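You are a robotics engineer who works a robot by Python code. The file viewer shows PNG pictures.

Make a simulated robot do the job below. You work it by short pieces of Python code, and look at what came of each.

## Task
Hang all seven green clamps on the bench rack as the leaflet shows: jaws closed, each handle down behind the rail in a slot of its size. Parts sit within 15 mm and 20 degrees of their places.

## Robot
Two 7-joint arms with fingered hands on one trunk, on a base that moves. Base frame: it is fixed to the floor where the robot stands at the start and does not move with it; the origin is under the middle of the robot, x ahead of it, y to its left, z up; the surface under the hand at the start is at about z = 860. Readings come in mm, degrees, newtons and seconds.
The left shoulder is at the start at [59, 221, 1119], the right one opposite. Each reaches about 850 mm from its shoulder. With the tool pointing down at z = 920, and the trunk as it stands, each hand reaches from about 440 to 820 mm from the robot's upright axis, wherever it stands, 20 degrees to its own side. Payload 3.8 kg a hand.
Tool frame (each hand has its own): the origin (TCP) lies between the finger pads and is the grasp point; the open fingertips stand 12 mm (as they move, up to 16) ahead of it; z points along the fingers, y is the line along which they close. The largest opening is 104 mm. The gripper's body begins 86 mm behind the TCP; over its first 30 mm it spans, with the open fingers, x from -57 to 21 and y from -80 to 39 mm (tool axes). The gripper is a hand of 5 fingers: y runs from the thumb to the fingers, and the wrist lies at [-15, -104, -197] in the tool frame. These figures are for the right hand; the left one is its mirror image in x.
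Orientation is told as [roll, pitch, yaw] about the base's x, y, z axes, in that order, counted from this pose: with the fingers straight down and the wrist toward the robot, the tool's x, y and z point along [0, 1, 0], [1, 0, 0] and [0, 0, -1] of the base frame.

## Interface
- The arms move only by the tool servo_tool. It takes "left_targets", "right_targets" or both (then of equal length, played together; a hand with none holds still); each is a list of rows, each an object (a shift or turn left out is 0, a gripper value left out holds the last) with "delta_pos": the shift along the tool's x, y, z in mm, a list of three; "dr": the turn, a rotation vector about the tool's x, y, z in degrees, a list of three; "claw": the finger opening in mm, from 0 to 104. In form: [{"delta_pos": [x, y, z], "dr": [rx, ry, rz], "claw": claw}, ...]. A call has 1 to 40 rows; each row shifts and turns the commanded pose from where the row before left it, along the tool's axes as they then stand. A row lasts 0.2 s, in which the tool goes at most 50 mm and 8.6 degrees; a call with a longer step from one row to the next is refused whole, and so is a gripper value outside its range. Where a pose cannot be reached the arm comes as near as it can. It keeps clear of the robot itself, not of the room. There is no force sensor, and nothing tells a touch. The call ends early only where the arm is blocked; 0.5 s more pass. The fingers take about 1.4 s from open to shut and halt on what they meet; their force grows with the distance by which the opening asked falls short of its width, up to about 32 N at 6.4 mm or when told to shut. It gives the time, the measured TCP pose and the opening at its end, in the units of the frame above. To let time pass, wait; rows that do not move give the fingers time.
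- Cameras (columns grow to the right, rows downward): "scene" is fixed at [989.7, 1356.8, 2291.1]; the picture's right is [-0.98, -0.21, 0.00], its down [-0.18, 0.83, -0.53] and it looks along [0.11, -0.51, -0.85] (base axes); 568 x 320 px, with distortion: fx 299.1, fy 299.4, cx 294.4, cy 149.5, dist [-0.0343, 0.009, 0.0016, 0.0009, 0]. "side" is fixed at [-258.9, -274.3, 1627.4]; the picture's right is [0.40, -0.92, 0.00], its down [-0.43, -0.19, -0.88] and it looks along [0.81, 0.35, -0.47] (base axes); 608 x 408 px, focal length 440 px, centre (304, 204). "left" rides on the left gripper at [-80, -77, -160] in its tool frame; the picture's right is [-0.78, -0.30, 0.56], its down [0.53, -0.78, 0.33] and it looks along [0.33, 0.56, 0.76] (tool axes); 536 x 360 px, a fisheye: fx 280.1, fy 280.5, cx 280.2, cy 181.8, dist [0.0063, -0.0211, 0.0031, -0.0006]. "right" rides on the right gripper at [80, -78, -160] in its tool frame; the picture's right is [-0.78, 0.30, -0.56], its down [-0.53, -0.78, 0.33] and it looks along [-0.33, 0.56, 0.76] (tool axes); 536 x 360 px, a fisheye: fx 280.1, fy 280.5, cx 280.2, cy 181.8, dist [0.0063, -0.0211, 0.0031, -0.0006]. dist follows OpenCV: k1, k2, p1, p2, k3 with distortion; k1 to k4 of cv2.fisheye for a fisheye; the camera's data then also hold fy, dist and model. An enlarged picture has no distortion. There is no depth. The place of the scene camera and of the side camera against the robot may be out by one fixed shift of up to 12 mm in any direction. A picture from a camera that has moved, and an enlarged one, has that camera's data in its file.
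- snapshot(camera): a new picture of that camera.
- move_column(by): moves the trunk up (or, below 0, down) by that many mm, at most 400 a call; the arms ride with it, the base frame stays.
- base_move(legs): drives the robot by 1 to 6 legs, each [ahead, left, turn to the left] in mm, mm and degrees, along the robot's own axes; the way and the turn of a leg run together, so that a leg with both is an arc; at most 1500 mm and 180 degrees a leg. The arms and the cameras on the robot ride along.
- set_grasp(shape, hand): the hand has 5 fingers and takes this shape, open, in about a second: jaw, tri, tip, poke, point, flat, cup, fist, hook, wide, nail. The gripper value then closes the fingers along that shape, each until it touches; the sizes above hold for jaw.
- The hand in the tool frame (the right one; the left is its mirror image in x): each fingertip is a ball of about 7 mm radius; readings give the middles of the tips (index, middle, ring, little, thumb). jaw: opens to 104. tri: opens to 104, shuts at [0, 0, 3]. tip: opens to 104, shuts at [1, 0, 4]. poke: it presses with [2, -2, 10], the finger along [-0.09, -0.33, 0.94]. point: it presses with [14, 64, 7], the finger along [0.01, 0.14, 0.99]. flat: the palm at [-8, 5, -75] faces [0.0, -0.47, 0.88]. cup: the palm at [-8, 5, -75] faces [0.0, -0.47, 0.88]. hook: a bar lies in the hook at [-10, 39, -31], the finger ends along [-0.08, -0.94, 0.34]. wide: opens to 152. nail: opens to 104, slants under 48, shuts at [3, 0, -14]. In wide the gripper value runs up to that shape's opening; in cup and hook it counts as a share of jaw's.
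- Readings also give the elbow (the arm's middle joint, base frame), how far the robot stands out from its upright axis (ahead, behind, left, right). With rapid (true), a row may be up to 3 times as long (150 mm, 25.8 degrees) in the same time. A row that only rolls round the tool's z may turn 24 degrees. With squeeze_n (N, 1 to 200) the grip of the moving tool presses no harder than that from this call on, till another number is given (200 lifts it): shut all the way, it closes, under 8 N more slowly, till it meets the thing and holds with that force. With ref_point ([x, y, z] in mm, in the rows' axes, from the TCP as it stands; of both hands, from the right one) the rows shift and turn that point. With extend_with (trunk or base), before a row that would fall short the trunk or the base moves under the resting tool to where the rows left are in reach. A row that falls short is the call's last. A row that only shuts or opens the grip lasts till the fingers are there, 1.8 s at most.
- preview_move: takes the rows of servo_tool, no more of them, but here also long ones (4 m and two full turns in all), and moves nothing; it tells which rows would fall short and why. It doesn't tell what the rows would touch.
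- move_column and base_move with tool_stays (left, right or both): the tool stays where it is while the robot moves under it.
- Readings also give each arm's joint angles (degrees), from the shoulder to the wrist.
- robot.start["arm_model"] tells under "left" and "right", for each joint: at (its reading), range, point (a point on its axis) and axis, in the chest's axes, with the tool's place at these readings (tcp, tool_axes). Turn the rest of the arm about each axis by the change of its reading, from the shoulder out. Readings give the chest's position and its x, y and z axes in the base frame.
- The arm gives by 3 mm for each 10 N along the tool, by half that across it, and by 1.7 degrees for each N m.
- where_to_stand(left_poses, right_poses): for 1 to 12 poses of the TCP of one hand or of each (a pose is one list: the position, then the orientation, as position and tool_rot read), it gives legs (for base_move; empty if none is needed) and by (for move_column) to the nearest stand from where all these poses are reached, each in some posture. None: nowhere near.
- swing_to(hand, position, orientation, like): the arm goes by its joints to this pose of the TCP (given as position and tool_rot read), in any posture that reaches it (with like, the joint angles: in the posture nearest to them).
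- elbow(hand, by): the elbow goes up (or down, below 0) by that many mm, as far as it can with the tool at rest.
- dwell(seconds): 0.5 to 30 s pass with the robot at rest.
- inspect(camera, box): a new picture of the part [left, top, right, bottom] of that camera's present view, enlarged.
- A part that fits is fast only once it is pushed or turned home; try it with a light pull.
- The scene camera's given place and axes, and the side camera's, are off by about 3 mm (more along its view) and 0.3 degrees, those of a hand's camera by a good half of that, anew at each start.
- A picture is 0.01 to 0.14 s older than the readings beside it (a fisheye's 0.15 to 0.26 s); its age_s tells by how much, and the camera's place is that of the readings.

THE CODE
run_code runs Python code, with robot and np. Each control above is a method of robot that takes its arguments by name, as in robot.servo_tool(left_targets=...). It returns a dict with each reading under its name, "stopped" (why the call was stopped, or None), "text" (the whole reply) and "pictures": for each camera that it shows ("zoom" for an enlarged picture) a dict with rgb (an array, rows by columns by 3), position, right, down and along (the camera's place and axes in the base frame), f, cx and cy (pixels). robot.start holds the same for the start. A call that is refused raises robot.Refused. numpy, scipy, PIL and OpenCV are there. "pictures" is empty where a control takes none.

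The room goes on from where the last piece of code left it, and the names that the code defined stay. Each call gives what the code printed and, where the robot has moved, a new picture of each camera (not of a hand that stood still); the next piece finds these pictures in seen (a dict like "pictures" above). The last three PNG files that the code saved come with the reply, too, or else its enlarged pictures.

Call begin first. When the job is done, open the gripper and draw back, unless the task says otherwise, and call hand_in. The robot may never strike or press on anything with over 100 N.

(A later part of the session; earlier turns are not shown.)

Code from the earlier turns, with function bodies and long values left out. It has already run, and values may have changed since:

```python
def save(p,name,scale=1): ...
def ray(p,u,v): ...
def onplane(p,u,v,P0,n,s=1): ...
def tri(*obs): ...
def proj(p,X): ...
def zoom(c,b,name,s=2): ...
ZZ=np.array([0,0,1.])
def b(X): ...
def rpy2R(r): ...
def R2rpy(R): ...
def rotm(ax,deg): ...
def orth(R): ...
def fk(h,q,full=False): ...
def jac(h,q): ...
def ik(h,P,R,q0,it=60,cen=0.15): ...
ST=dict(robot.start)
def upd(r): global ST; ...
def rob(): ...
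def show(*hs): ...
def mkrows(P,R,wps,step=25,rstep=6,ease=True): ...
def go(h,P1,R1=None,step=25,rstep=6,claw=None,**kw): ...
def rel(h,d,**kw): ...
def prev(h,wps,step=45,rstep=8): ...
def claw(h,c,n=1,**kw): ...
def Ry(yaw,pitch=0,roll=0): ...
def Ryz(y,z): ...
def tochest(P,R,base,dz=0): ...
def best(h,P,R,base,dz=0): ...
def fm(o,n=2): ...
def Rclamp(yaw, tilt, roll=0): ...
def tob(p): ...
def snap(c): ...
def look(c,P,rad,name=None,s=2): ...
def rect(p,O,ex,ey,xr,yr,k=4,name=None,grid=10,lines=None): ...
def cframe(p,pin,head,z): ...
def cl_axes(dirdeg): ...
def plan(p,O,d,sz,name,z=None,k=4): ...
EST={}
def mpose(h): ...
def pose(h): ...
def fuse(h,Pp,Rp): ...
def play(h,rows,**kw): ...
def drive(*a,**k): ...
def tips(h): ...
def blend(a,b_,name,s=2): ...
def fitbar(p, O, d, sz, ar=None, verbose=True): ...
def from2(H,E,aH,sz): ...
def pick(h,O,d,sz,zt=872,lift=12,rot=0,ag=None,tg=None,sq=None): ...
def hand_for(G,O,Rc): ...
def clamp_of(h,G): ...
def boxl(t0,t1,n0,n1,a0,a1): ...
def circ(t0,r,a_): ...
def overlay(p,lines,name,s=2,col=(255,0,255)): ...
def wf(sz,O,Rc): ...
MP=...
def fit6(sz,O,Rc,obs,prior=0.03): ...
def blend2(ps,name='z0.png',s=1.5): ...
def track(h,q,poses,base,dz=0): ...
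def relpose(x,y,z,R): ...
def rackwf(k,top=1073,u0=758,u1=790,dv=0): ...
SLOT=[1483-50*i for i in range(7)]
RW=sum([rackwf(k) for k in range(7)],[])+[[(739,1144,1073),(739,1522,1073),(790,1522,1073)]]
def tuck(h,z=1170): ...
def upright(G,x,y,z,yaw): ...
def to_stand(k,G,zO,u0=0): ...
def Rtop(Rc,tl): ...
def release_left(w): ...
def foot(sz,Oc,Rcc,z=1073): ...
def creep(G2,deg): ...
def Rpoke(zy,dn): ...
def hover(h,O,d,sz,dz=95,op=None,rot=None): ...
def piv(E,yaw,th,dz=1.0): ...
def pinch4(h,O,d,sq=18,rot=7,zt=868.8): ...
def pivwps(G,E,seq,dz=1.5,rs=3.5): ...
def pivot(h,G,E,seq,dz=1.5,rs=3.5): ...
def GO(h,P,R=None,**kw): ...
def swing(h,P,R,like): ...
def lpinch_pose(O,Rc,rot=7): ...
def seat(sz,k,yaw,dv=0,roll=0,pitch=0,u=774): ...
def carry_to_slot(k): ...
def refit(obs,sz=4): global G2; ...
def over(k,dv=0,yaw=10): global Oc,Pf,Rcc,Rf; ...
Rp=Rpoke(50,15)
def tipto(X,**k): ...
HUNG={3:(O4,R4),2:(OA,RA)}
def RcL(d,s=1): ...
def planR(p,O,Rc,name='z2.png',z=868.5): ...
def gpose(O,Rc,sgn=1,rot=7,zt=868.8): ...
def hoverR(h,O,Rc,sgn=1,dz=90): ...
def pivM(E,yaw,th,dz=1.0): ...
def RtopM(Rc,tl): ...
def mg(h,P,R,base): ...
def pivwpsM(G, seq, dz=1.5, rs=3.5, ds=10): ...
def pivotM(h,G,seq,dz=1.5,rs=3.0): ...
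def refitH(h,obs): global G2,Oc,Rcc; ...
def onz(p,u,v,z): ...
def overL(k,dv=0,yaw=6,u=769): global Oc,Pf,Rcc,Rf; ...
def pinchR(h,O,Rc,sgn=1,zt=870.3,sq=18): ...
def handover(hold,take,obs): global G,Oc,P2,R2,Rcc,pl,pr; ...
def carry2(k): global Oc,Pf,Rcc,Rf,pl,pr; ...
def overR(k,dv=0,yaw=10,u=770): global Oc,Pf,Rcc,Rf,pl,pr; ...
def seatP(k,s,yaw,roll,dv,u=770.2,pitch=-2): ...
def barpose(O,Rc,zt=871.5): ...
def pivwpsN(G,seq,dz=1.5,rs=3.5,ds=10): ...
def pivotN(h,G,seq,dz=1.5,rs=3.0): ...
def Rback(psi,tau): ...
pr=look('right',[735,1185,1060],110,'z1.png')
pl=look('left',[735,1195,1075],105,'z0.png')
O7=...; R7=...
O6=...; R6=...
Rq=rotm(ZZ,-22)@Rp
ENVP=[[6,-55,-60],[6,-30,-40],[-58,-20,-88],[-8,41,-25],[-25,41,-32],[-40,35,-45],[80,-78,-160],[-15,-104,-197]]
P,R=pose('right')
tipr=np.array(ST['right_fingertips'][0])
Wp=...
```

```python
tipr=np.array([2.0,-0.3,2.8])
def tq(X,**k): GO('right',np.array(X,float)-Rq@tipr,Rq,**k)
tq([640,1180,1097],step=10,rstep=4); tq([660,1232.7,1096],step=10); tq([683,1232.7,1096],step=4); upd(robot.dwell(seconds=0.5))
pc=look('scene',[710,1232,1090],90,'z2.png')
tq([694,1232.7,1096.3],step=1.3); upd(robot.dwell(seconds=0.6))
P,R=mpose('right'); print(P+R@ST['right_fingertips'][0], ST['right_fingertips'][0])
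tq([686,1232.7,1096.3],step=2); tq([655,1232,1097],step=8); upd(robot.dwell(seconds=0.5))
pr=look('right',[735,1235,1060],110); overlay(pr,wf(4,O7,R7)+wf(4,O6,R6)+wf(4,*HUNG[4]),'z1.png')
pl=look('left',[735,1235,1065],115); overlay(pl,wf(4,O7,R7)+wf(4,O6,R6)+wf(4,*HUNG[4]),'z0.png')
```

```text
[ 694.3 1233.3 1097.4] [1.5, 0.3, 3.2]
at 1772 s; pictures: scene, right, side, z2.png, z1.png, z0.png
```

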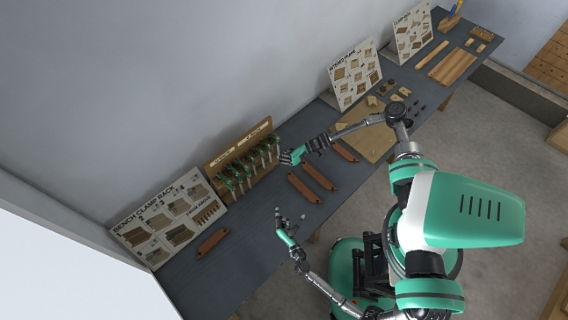

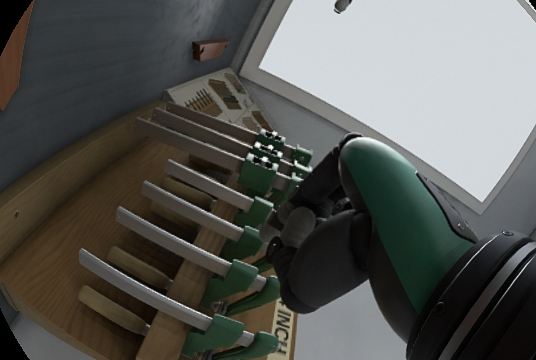

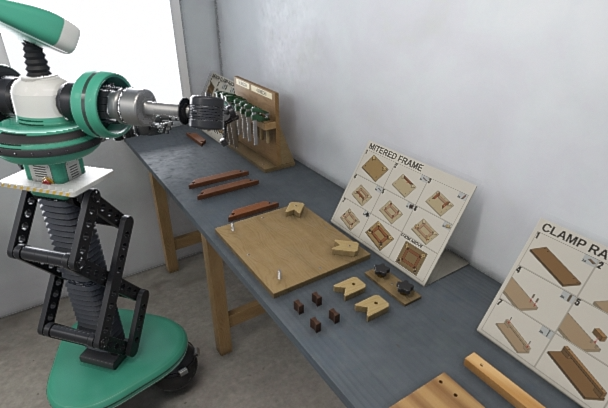

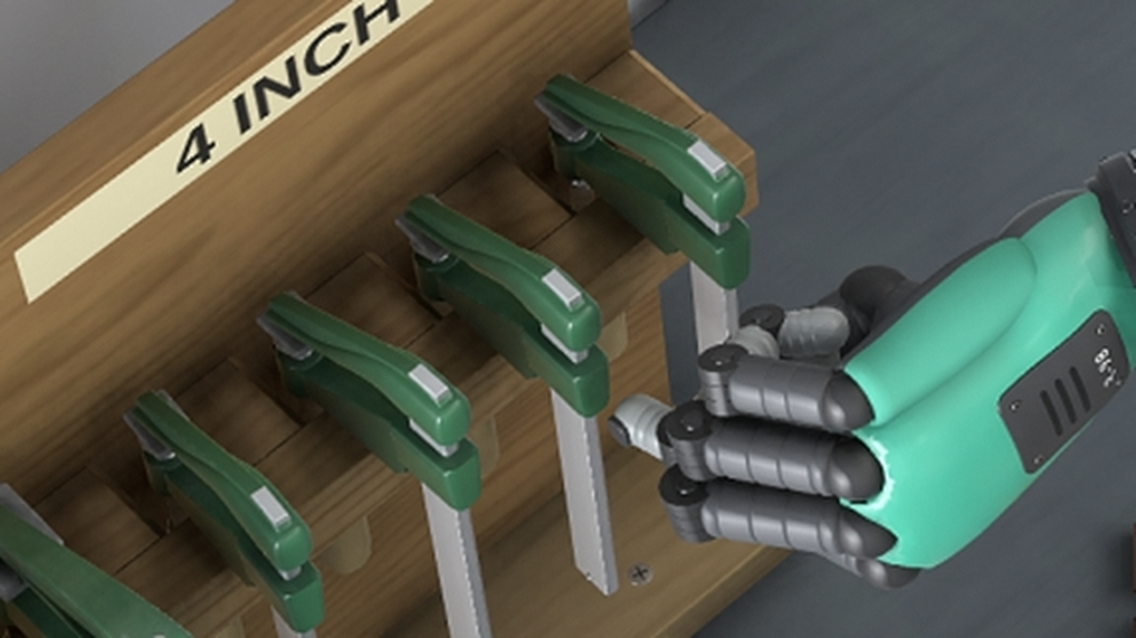

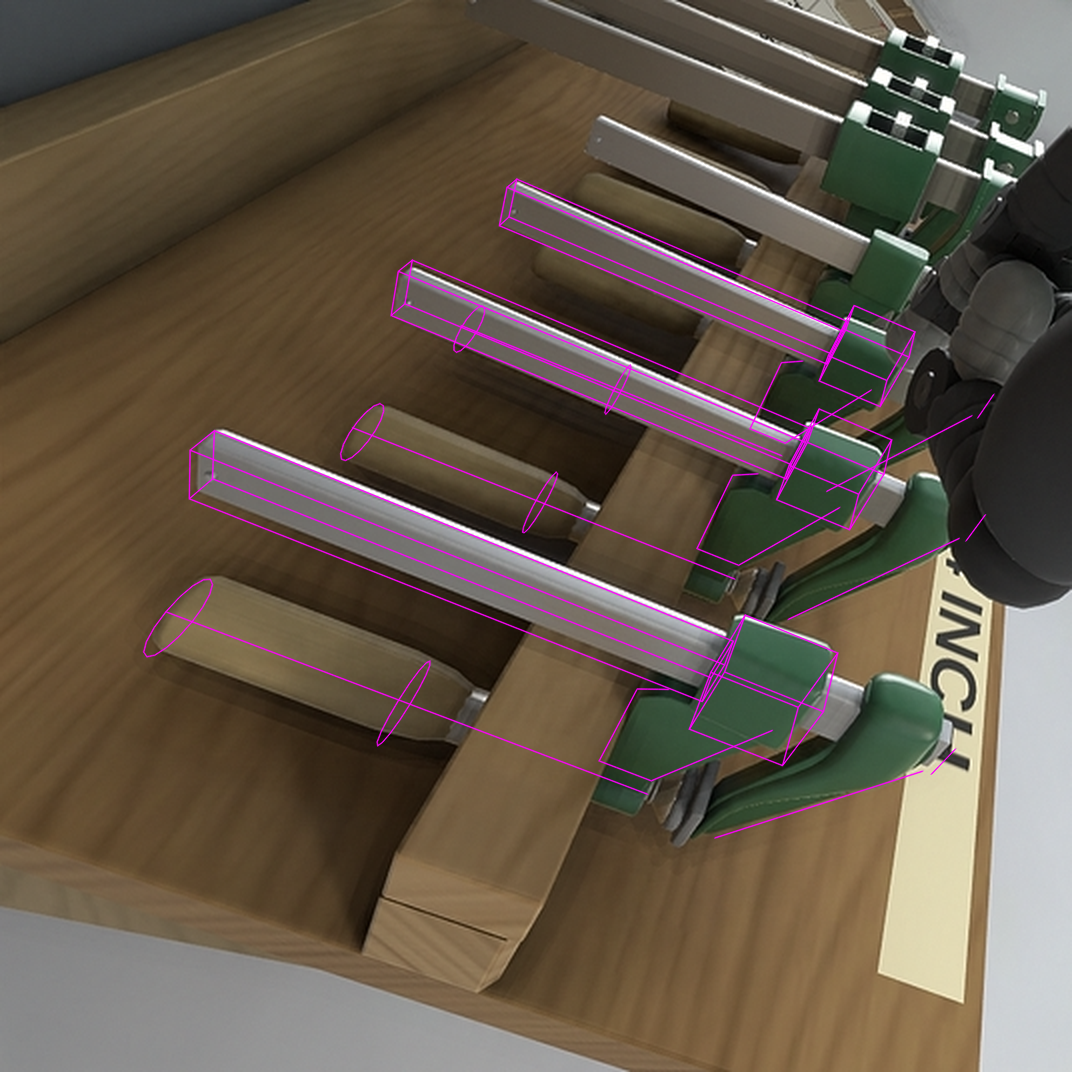

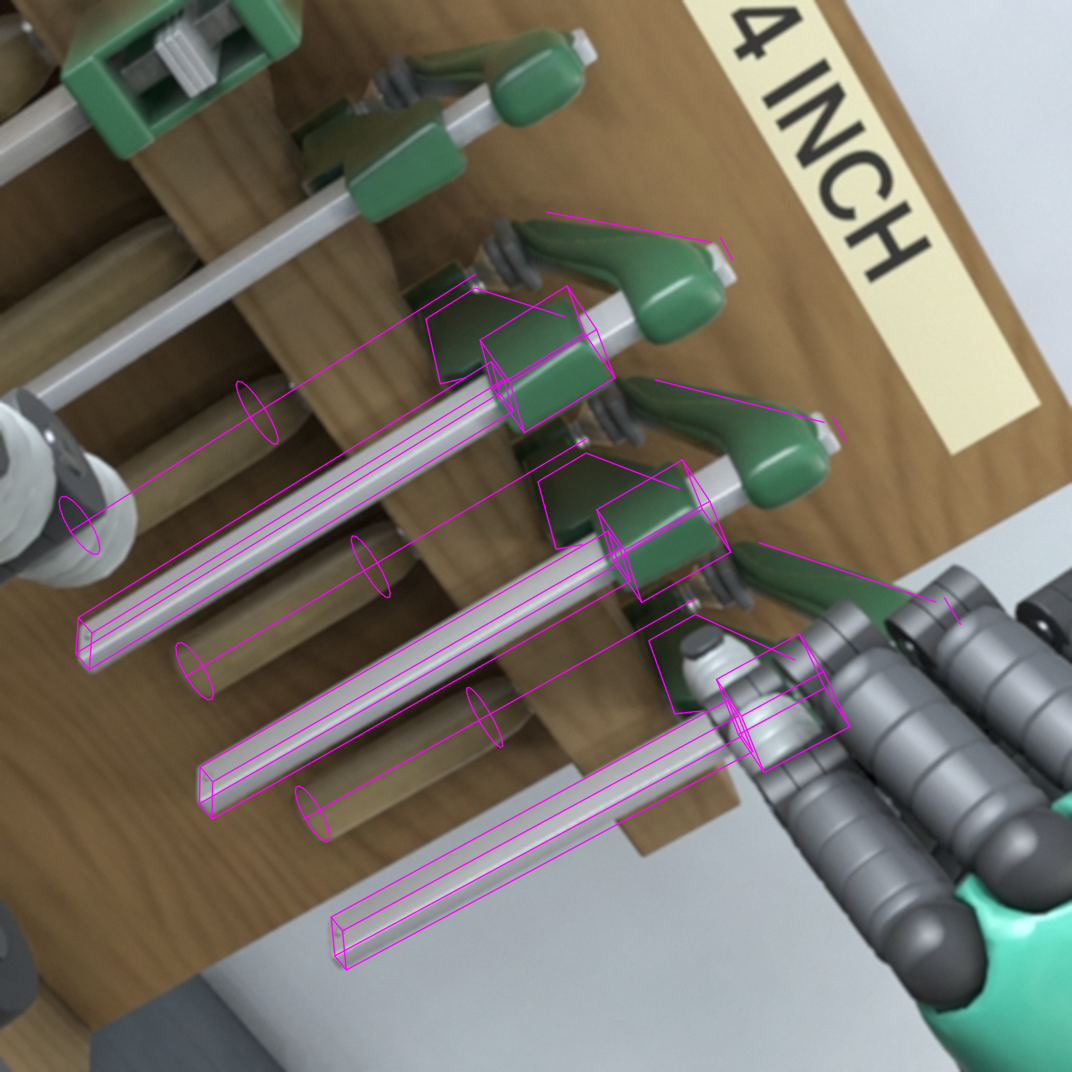

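```python
tq([683,1232.7,1089.5],step=6); tq([694.5,1232.7,1089.5],step=1.3); upd(robot.dwell(seconds=0.6))
P,R=mpose('right'); print(P+R@ST['right_fingertips'][0], ST['right_fingertips'][0])
pr=look('right',[735,1235,1060],110); overlay(pr,wf(4,O7,R7)+wf(4,O6,R6)+wf(4,*HUNG[4]),'z1.png')
pl=look('left',[735,1235,1065],115); overlay(pl,wf(4,O7,R7)+wf(4,O6,R6)+wf(4,*HUNG[4]),'z0.png')
pc=look('scene',[710,1232,1090],90,'z2.png')
```

```text
[ 693.7 1232.5 1092. ] [1.5, 0.3, 3.2]
at 1777 s; pictures: scene, right, side, z1.png, z0.png, z2.png
```

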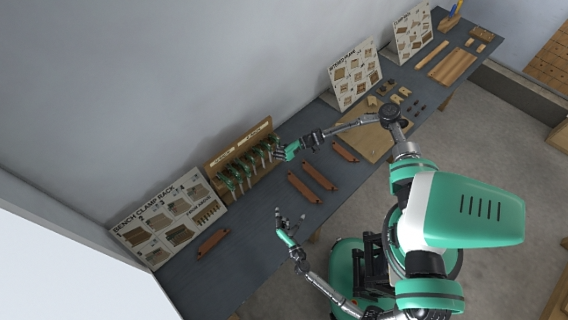

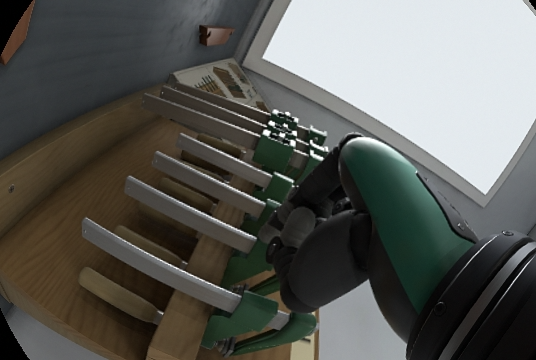

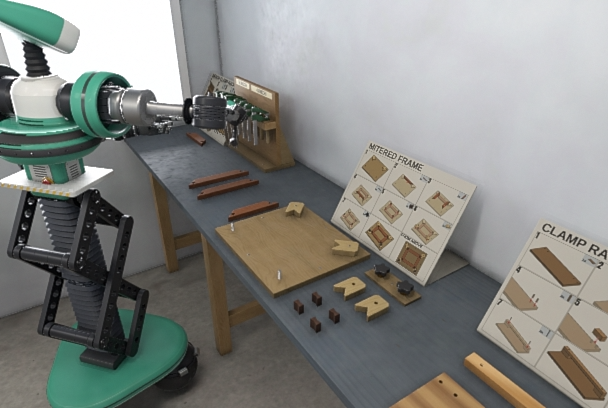

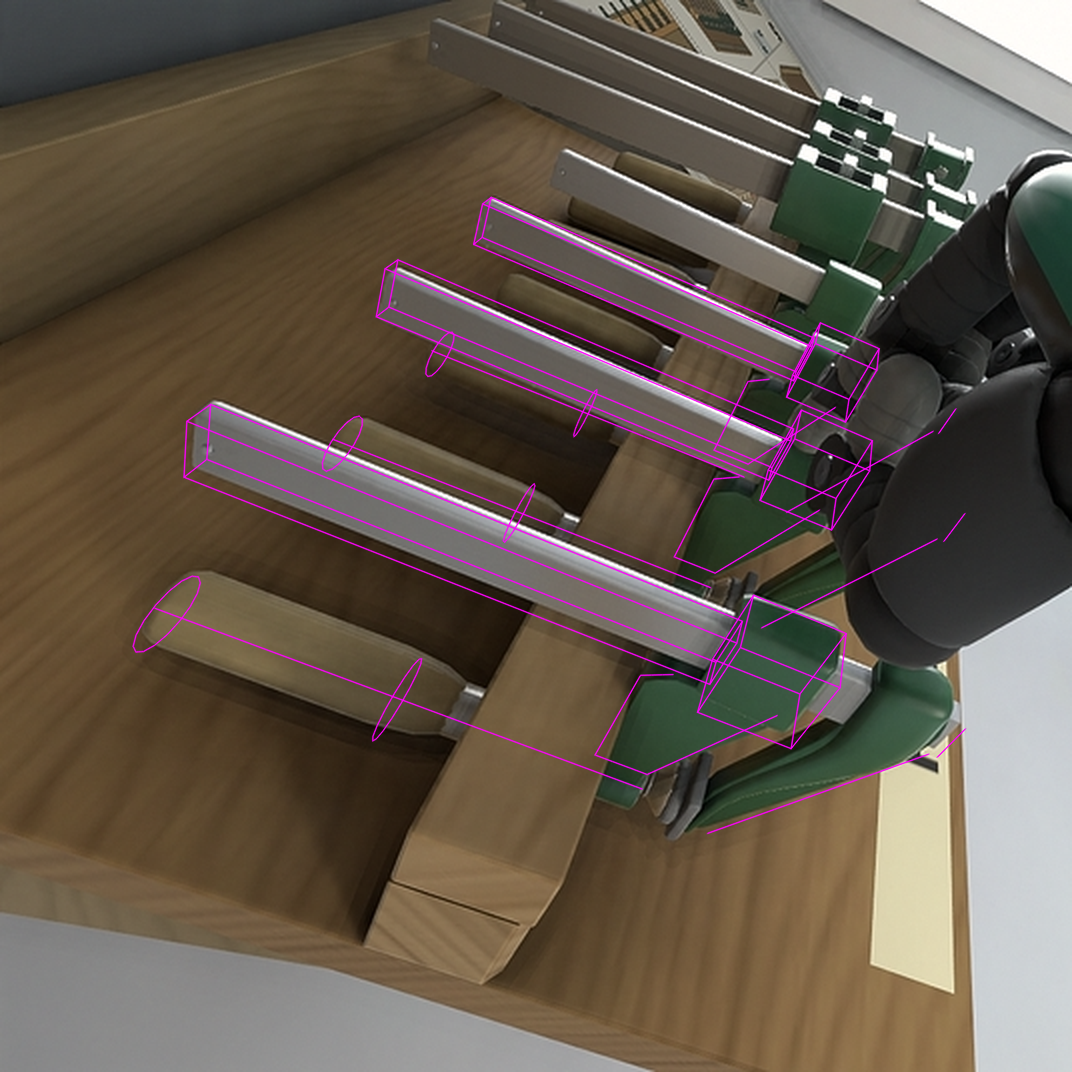

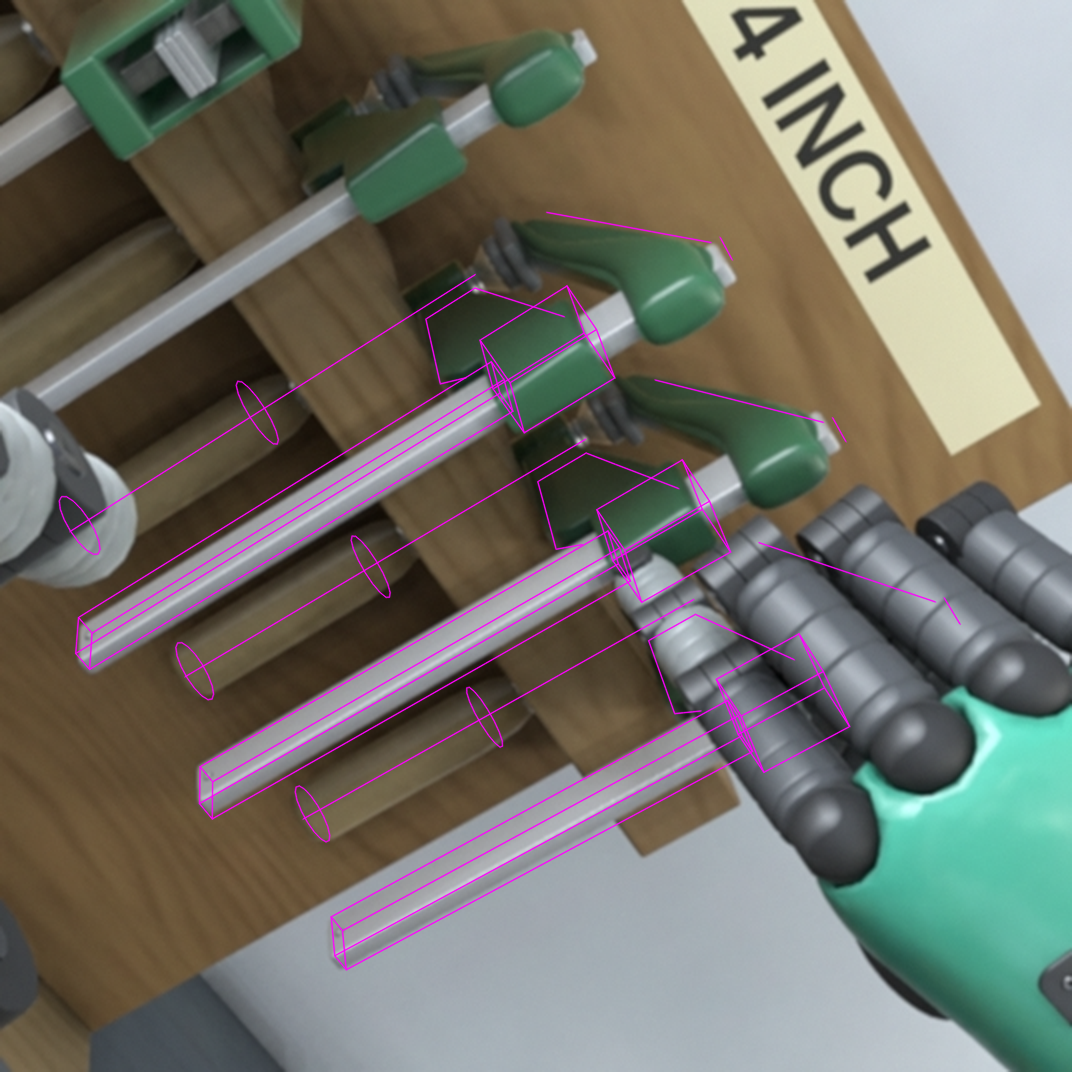

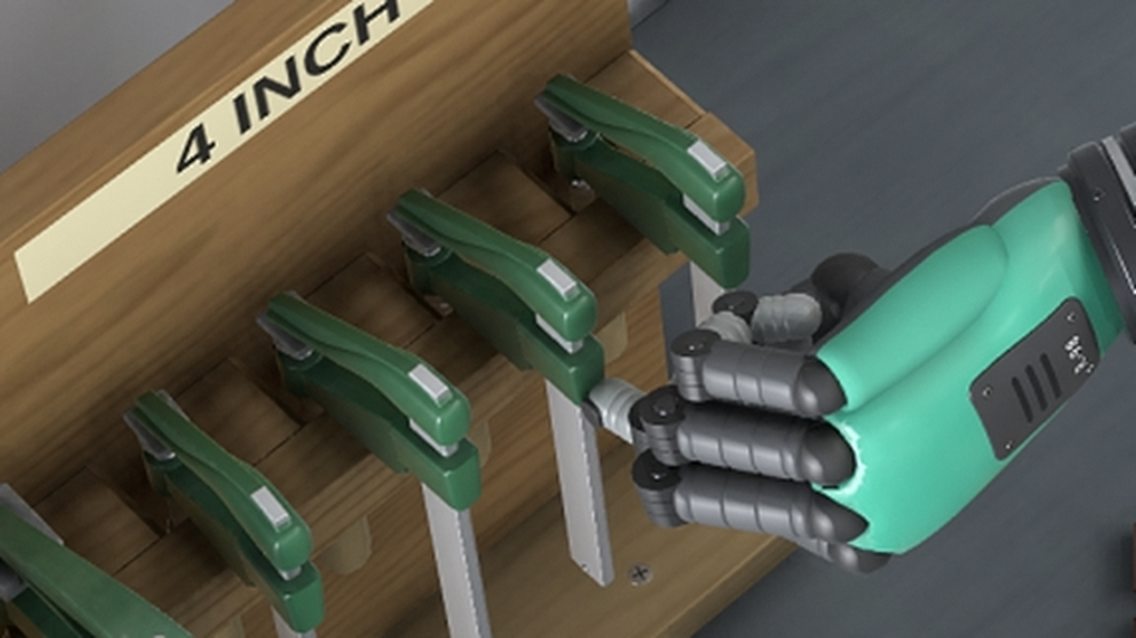

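```python
tq([686,1232.7,1090],step=2); tq([660,1232.7,1093],step=8); tq([660,1281,1093],step=10); tq([685,1281,1093],step=5)
tq([695.5,1281,1093],step=1.3); upd(robot.dwell(seconds=0.6))
P,R=mpose('right'); print(P+R@ST['right_fingertips'][0], ST['right_fingertips'][0])
tq([686,1281,1093],step=2); tq([640,1270,1097],step=8); tq([600,1190,1110],step=14); upd(robot.dwell(seconds=0.5))
pc=look('scene',[710,1232,1090],90,'z2.png')
pr=look('right',[735,1270,1050],160,'z1.png'); pl=look('left',[735,1265,1065],135,'z0.png')
```

```text
[ 694.6 1281.9 1093.1] [2.1, 0.8, 3.3]
at 1793 s; pictures: scene, right, side, z2.png, z1.png, z0.png
```

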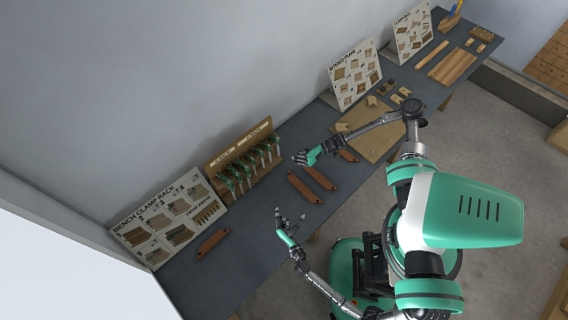

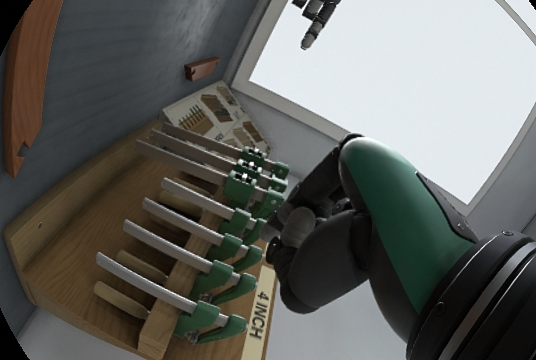

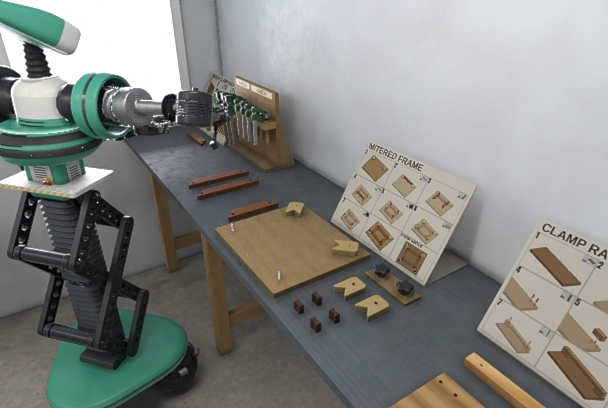

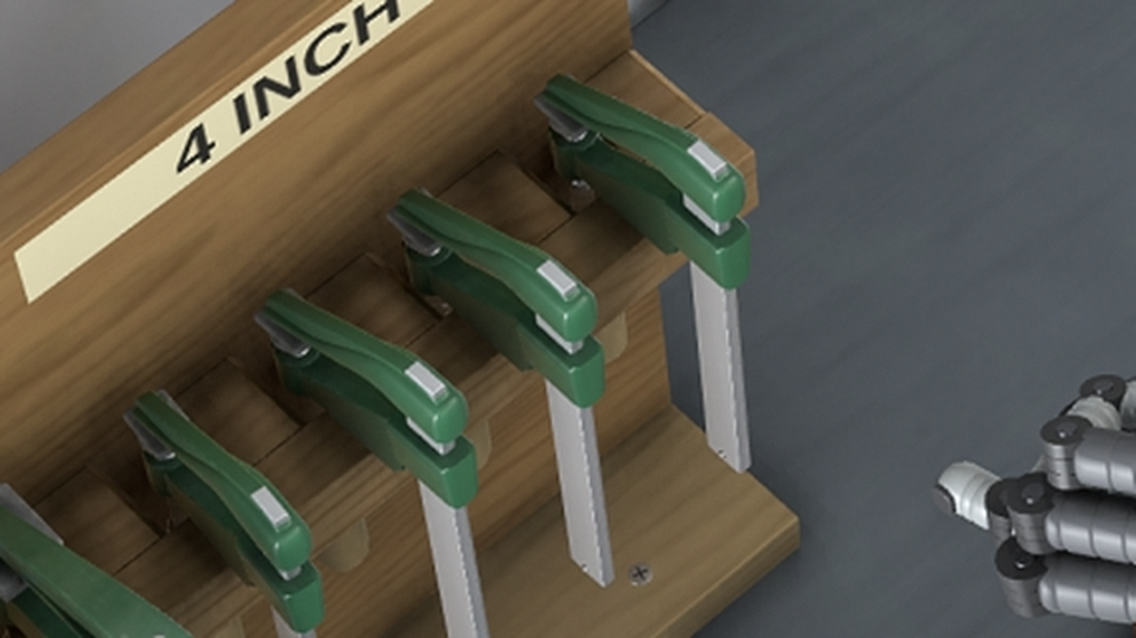

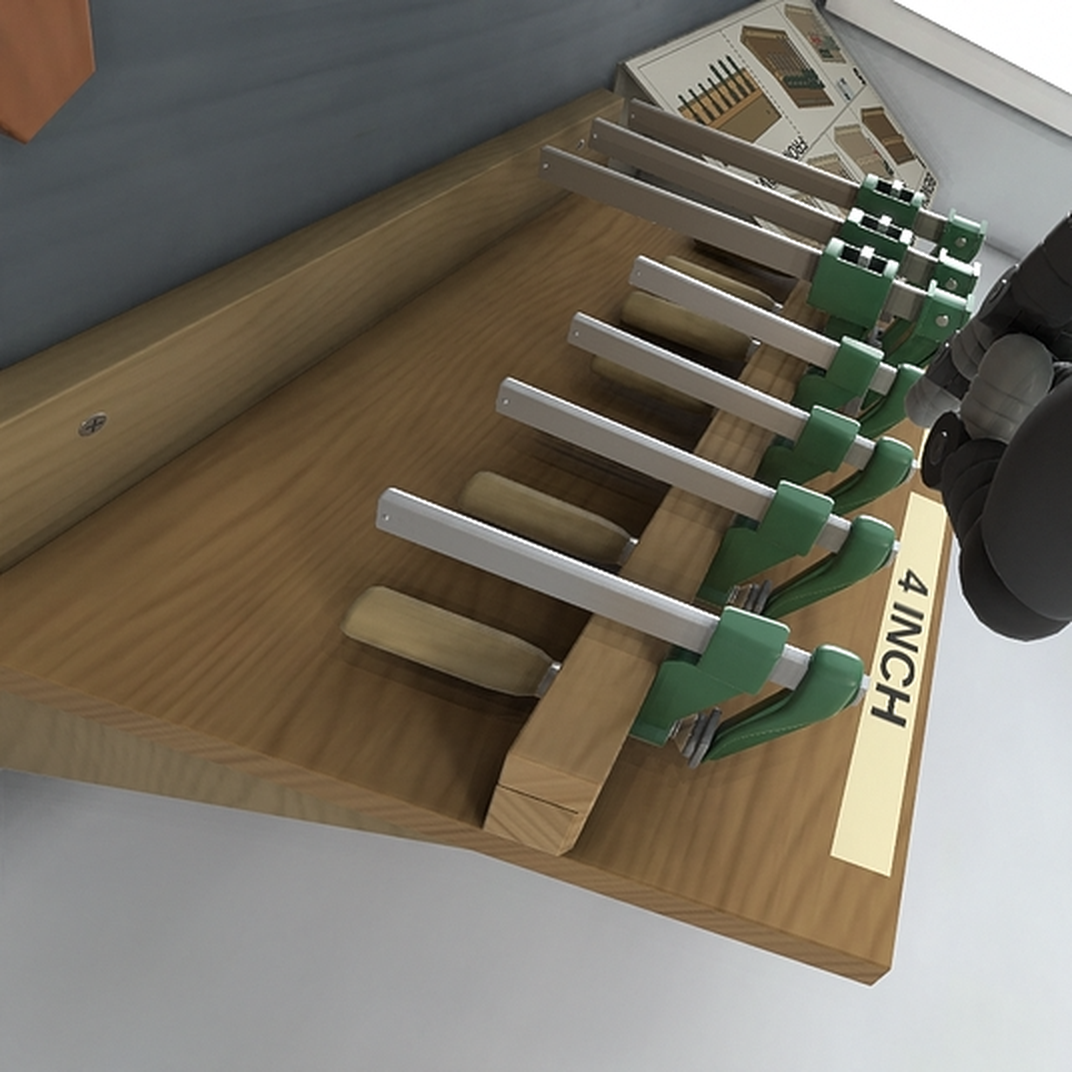

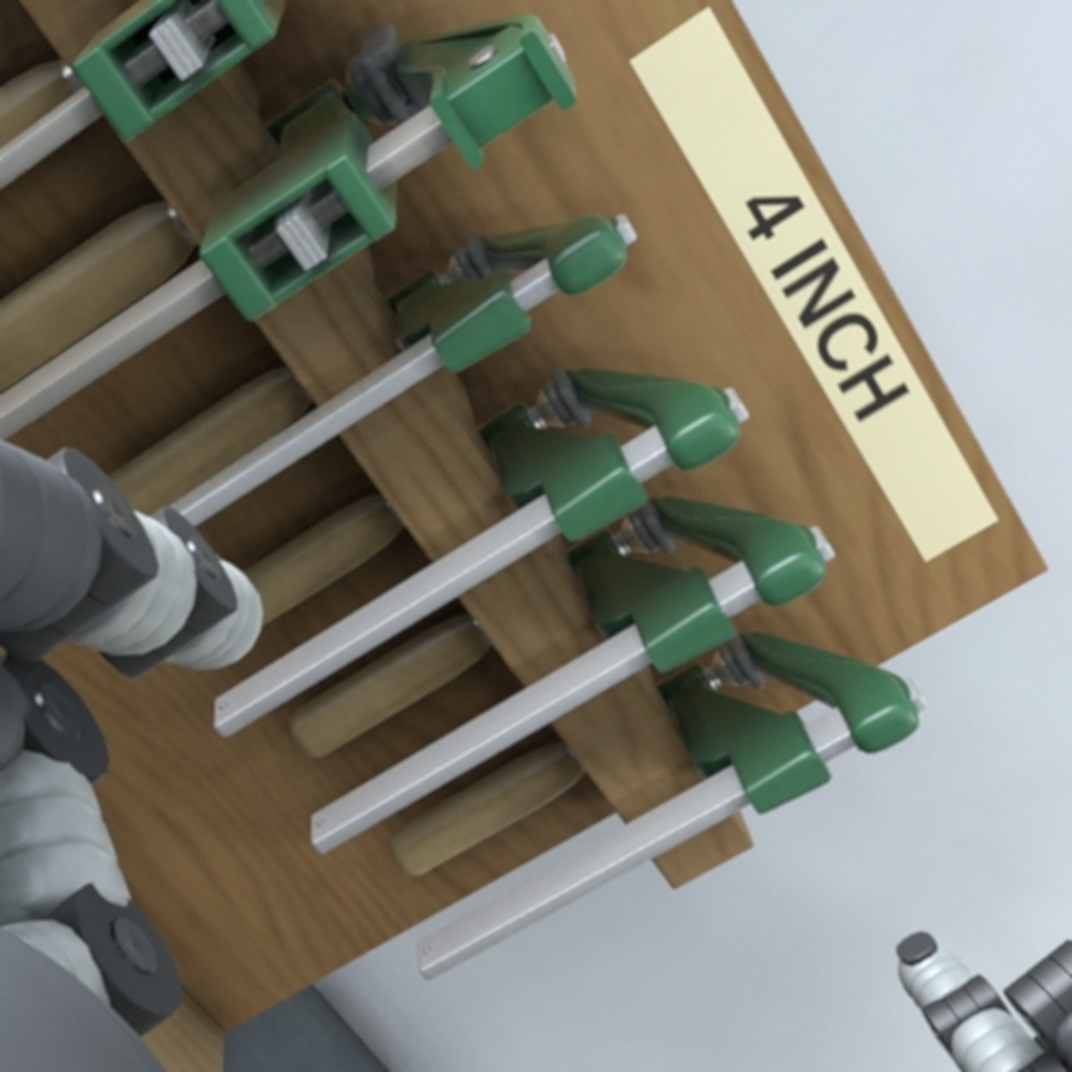

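```python
HUNG[6]=fit6(4,*HUNG[6],[(pl,'pin+',426,949),(pl,'top',914,695),(pl,'hend',408,856),(pl,'pad',742,660),(pr,'pin-',386,518),(pr,'top',865,683),(pr,'hend',360,611),(pr,'pad',698,740)],prior=0.005)
HUNG[5]=fit6(4,*HUNG[5],[(pl,'pin+',320,823),(pl,'top',823,543),(pl,'hend',306,735),(pl,'pad',650,522),(pr,'pin-',508,402),(pr,'top',896,549),(pr,'hend',474,492)],prior=0.005)
HUNG[4]=fit6(4,*HUNG[4],[(pl,'pin+',223,706),(pl,'top',736,404),(pl,'pad',566,397),(pr,'pin-',577,335),(pr,'top',917,465)],prior=0.005)
HUNG[3]=fit6(4,*HUNG[3],[(pl,'top',625,228),(pl,'pad',470,258),(pr,'pin-',637,277),(pr,'hend',606,367)],prior=0.03)
GO('right',[480,1060,1200],None,step=20)
upd(robot.set_grasp(shape='jaw',hand='right')); EST.pop('right',None); upd(robot.dwell(seconds=0.5)); show()
pl=look('left',[730,1430,1050],150,'z0.png'); pc=look('scene',[740,1333,1090],230,'z1.png'); pq=look('scene',[800,1750,990],230,'z2.png')
```

```text
O [ 706.9 1180.8 1136.5] rpy [-0.3 -2.  -1.7] res [1.5 1.9 2.1 2.5 1.5 0.7 3.3 2.1]
O [ 705.8 1235.2 1136.9] rpy [-0.6 -2.1  0.4] res [1.6 1.6 1.2 2.7 2.2 0.8 3.2]
O [ 706.2 1280.5 1136.4] rpy [-0.6 -1.6  2.4] res [0.7 1.4 1.8 2.5 1.5]
O [ 713.8 1331.3 1132.3] rpy [ 7.8 -5.1 -8.9] res [2.4 3.2 2.  2.9]
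  off by [ 30.7  32.6 -22.7]
Traceback (most recent call last):
  File "code266", line 5, in <module>
    GO('right',[480,1060,1200],None,step=20)
    ~~^^^^^^^^^^^^^^^^^^^^^^^^^^^^^^^^^^^^^^
  File "code128", line 2, in GO
    if not go(h,P,R,**kw): raise RuntimeError('fell short')
                           ^^^^^^^^^^^^^^^^^^^^^^^^^^^^^^^^
RuntimeError: fell short
at 1795 s; pictures: scene, right, side
```

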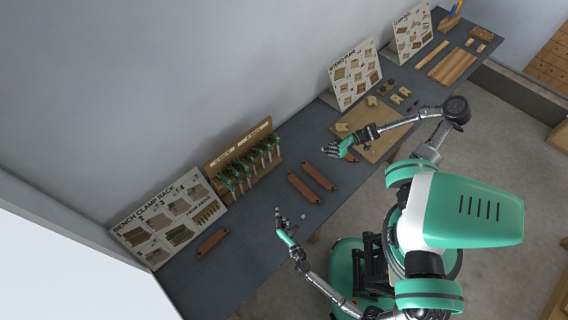

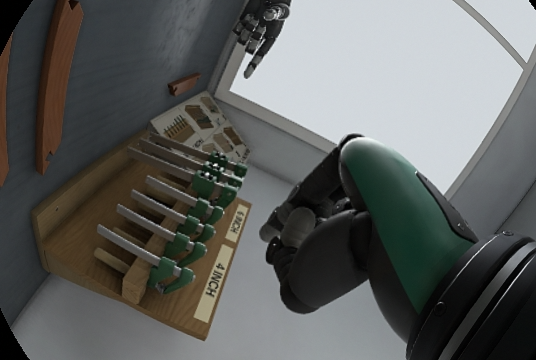

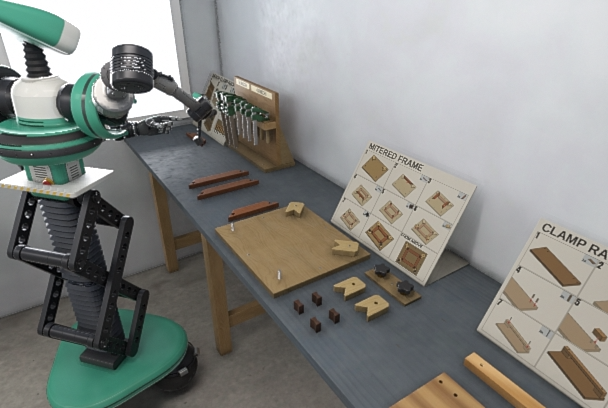

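```python
show()
upd(robot.set_grasp(shape='jaw',hand='right')); EST.pop('right',None); upd(robot.dwell(seconds=0.5)); print(tips('right'),tips('left'))
pc1=look('scene',[745,1240,1100],115); pc2=look('scene',[745,1430,1100],115)
overlay(pc1,RW,'z0.png'); overlay(pc2,RW,'z1.png'); pq=look('scene',[800,1750,990],230,'z2.png')
print(RW[0],RW[1],RW[-1])
```

```text
t 1795.3 robot [  -1.4 1145.2   40.7] chest [ -17.  1130.  1274.9] travel [-348.0, 109.0] out [542.0, 390.0, 344.0, 496.0]
left [ 427.6 1373.2 1070.6] rpy [-94.8  -0.1  30. ] gap 98.9 q [ 20.  13. -33.  93. 101. -31.  17.] elbow [ -82. 1435. 1005.]
right [ 510.7 1092.6 1177.3] rpy [-74.9   0.1 117.8] gap 0.1 q [ 51. 141. -75. 144.  52.  27. -42.] elbow [ 181.  736. 1416.]
gap 103.6 idx [6.2, 59.0, 2.5] mid [-11.0, 59.0, 4.2] th [0.4, -60.2, 1.4] gap 98.9 idx [-0.5, 57.7, 2.1] mid [8.7, -4.6, -47.7] th [-1.3, -58.3, 1.5]
[(758, 1470.5, 1073), (790, 1470.5, 1073), (790, 1495.5, 1073), (758, 1495.5, 1073), (758, 1470.5, 1073)] [(758, 1420.5, 1073), (790, 1420.5, 1073), (790, 1445.5, 1073), (758, 1445.5, 1073), (758, 1420.5, 1073)] [(739, 1144, 1073), (739, 1522, 1073), (790, 1522, 1073)]
at 1797 s; pictures: scene, right, side, z0.png, z1.png, z2.png
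```

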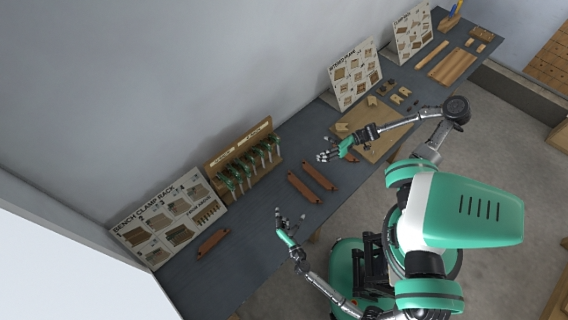

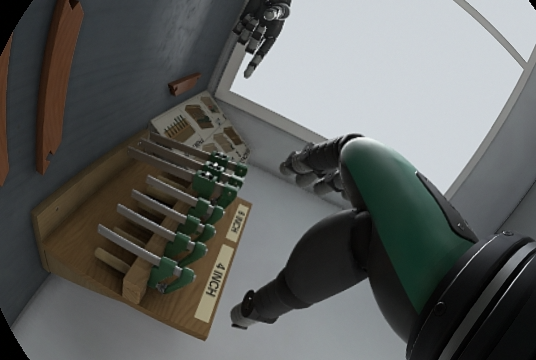

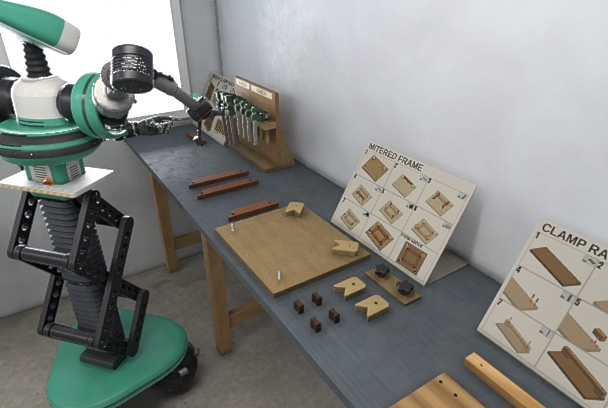

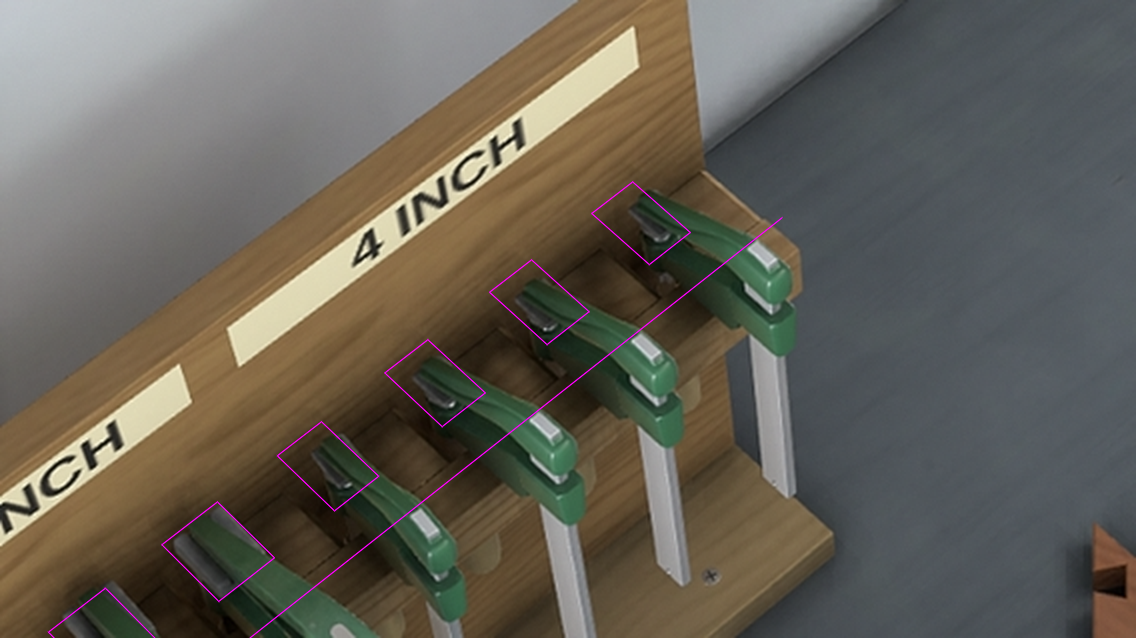

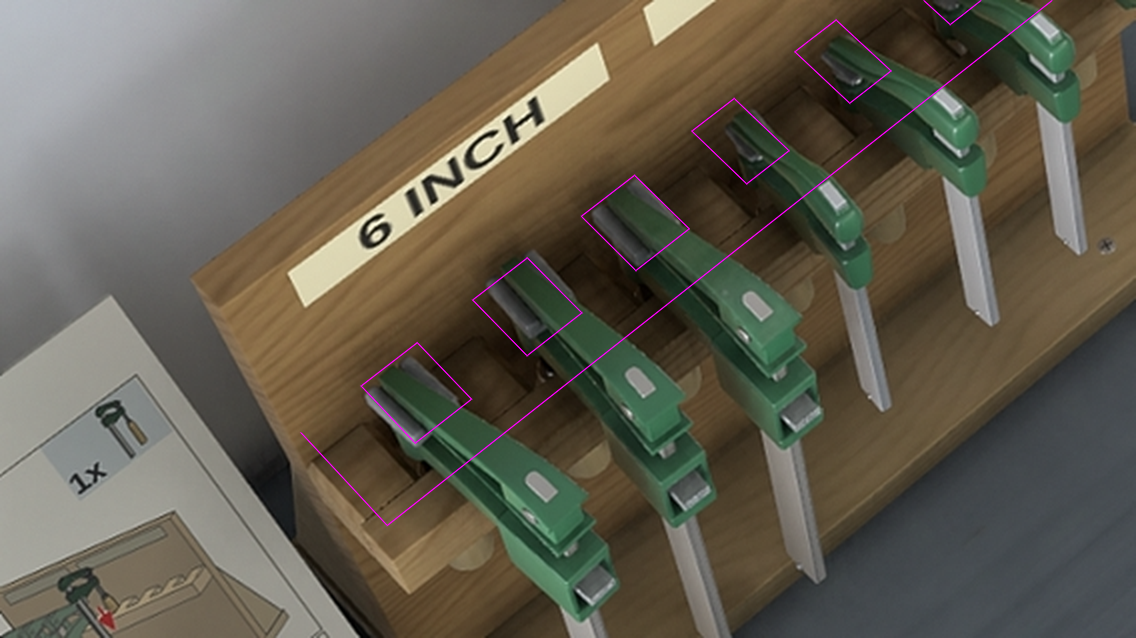

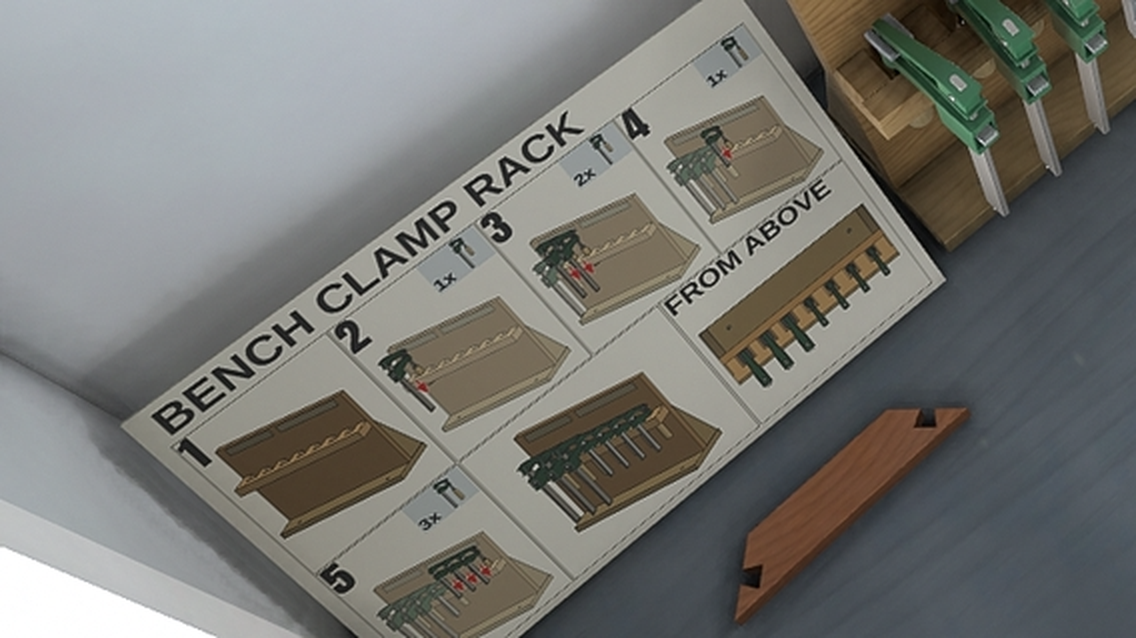

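```python
def hitz(p,uv,zz):
    c_,d_=ray(p,(uv[0]+.5)/2-.5,(uv[1]+.5)/2-.5); return c_+d_*(zz-c_[2])/d_[2]
b1=np.mean([hitz(pc1,(799,248),1073)-[739,1144,1073],hitz(pc1,(706,170),1073)-[790,1144,1073]],0)
b2=np.mean([hitz(pc2,(394,557),1073)-[739,1522,1073],hitz(pc2,(309,464),1073)-[790,1522,1073]],0)
print('bias',b1,b2)
dat=[(0,pc2,(541,486),(390,368),1143,1118,71),(1,pc2,(640,380),(507,262),1143,1118,71),(2,pc2,(757,305),(618,192),1143,1118,71),
(3,pc1,(425,523),(336,440),1137,1107,57.5),(4,pc1,(545,428),(432,360),1137,1107,57.5),(5,pc1,(647,348),(533,284),1137,1107,57.5),(6,pc1,(762,256),(648,193),1137,1107,57.5)]
for k,p_,tp_,jt_,z1_,z2_,th_ in dat:
    f_=(SLOT[k]-1144)/378; bb=b1*(1-f_)+b2*f_
    T_=hitz(p_,tp_,z1_)-bb; J_=hitz(p_,jt_,z2_)-bb
    print('slot',k+1,'top',T_[:2],'off from centred pose',T_[:2]-[774-th_,SLOT[k]],'yaw',round(np.degrees(np.arctan2(J_[1]-T_[1],J_[0]-T_[0])),1),'tip',J_[:2])
pq=look('scene',[790,1610,950],80,'z2.png')
```

```text
bias [-15.    5.2   0. ] [-12.1   5.5   0. ]
slot 1 top [ 689.5 1480.2] off from centred pose [-13.5  -2.8] yaw 3.5 tip [ 774.8 1485.4]
slot 2 top [ 697.9 1431.9] off from centred pose [-5.1 -1.1] yaw -0.8 tip [ 780.3 1430.7]
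slot 3 top [ 692.8 1385.2] off from centred pose [-10.2   2.2] yaw -0.1 tip [ 775.7 1385. ]
slot 4 top [ 711.2 1336.8] off from centred pose [-5.3  3.8] yaw -7.4 tip [ 774.4 1328.5]
slot 5 top [ 711.5 1283.4] off from centred pose [-5.   0.4] yaw -0.2 tip [ 776.6 1283.2]
slot 6 top [ 711.7 1237.1] off from centred pose [-4.8  4.1] yaw -0.4 tip [ 776.3 1236.7]
slot 7 top [ 712.3 1182.9] off from centred pose [-4.2 -0.1] yaw -1.7 tip [ 777.3 1180.9]
at 1797 s; pictures: z2.png
```

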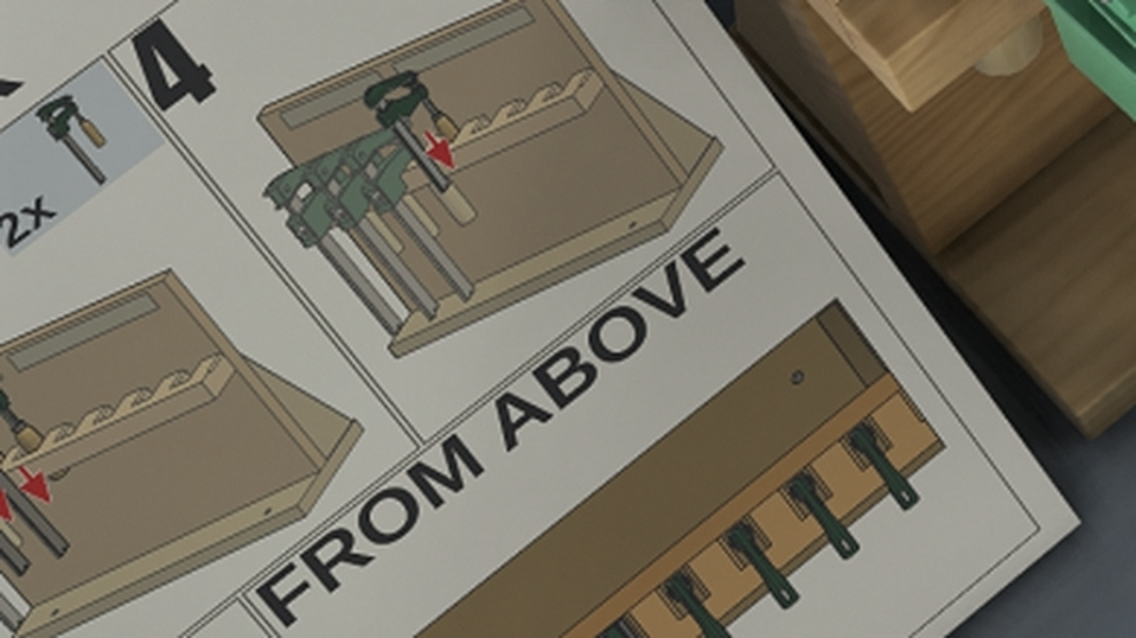

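```python
c_,d_=ray(pq,(700+.5)/2-.5,(600+.5)/2-.5); Lp=c_+d_*(900-c_[2])/d_[2]; print(Lp)
pq2=look('scene',Lp,60,'z2.png'); pl=look('left',Lp,95,'z0.png')
```

```text
[ 732.6 1626.8  900. ]
at 1797 s; pictures: z2.png, z0.png
```

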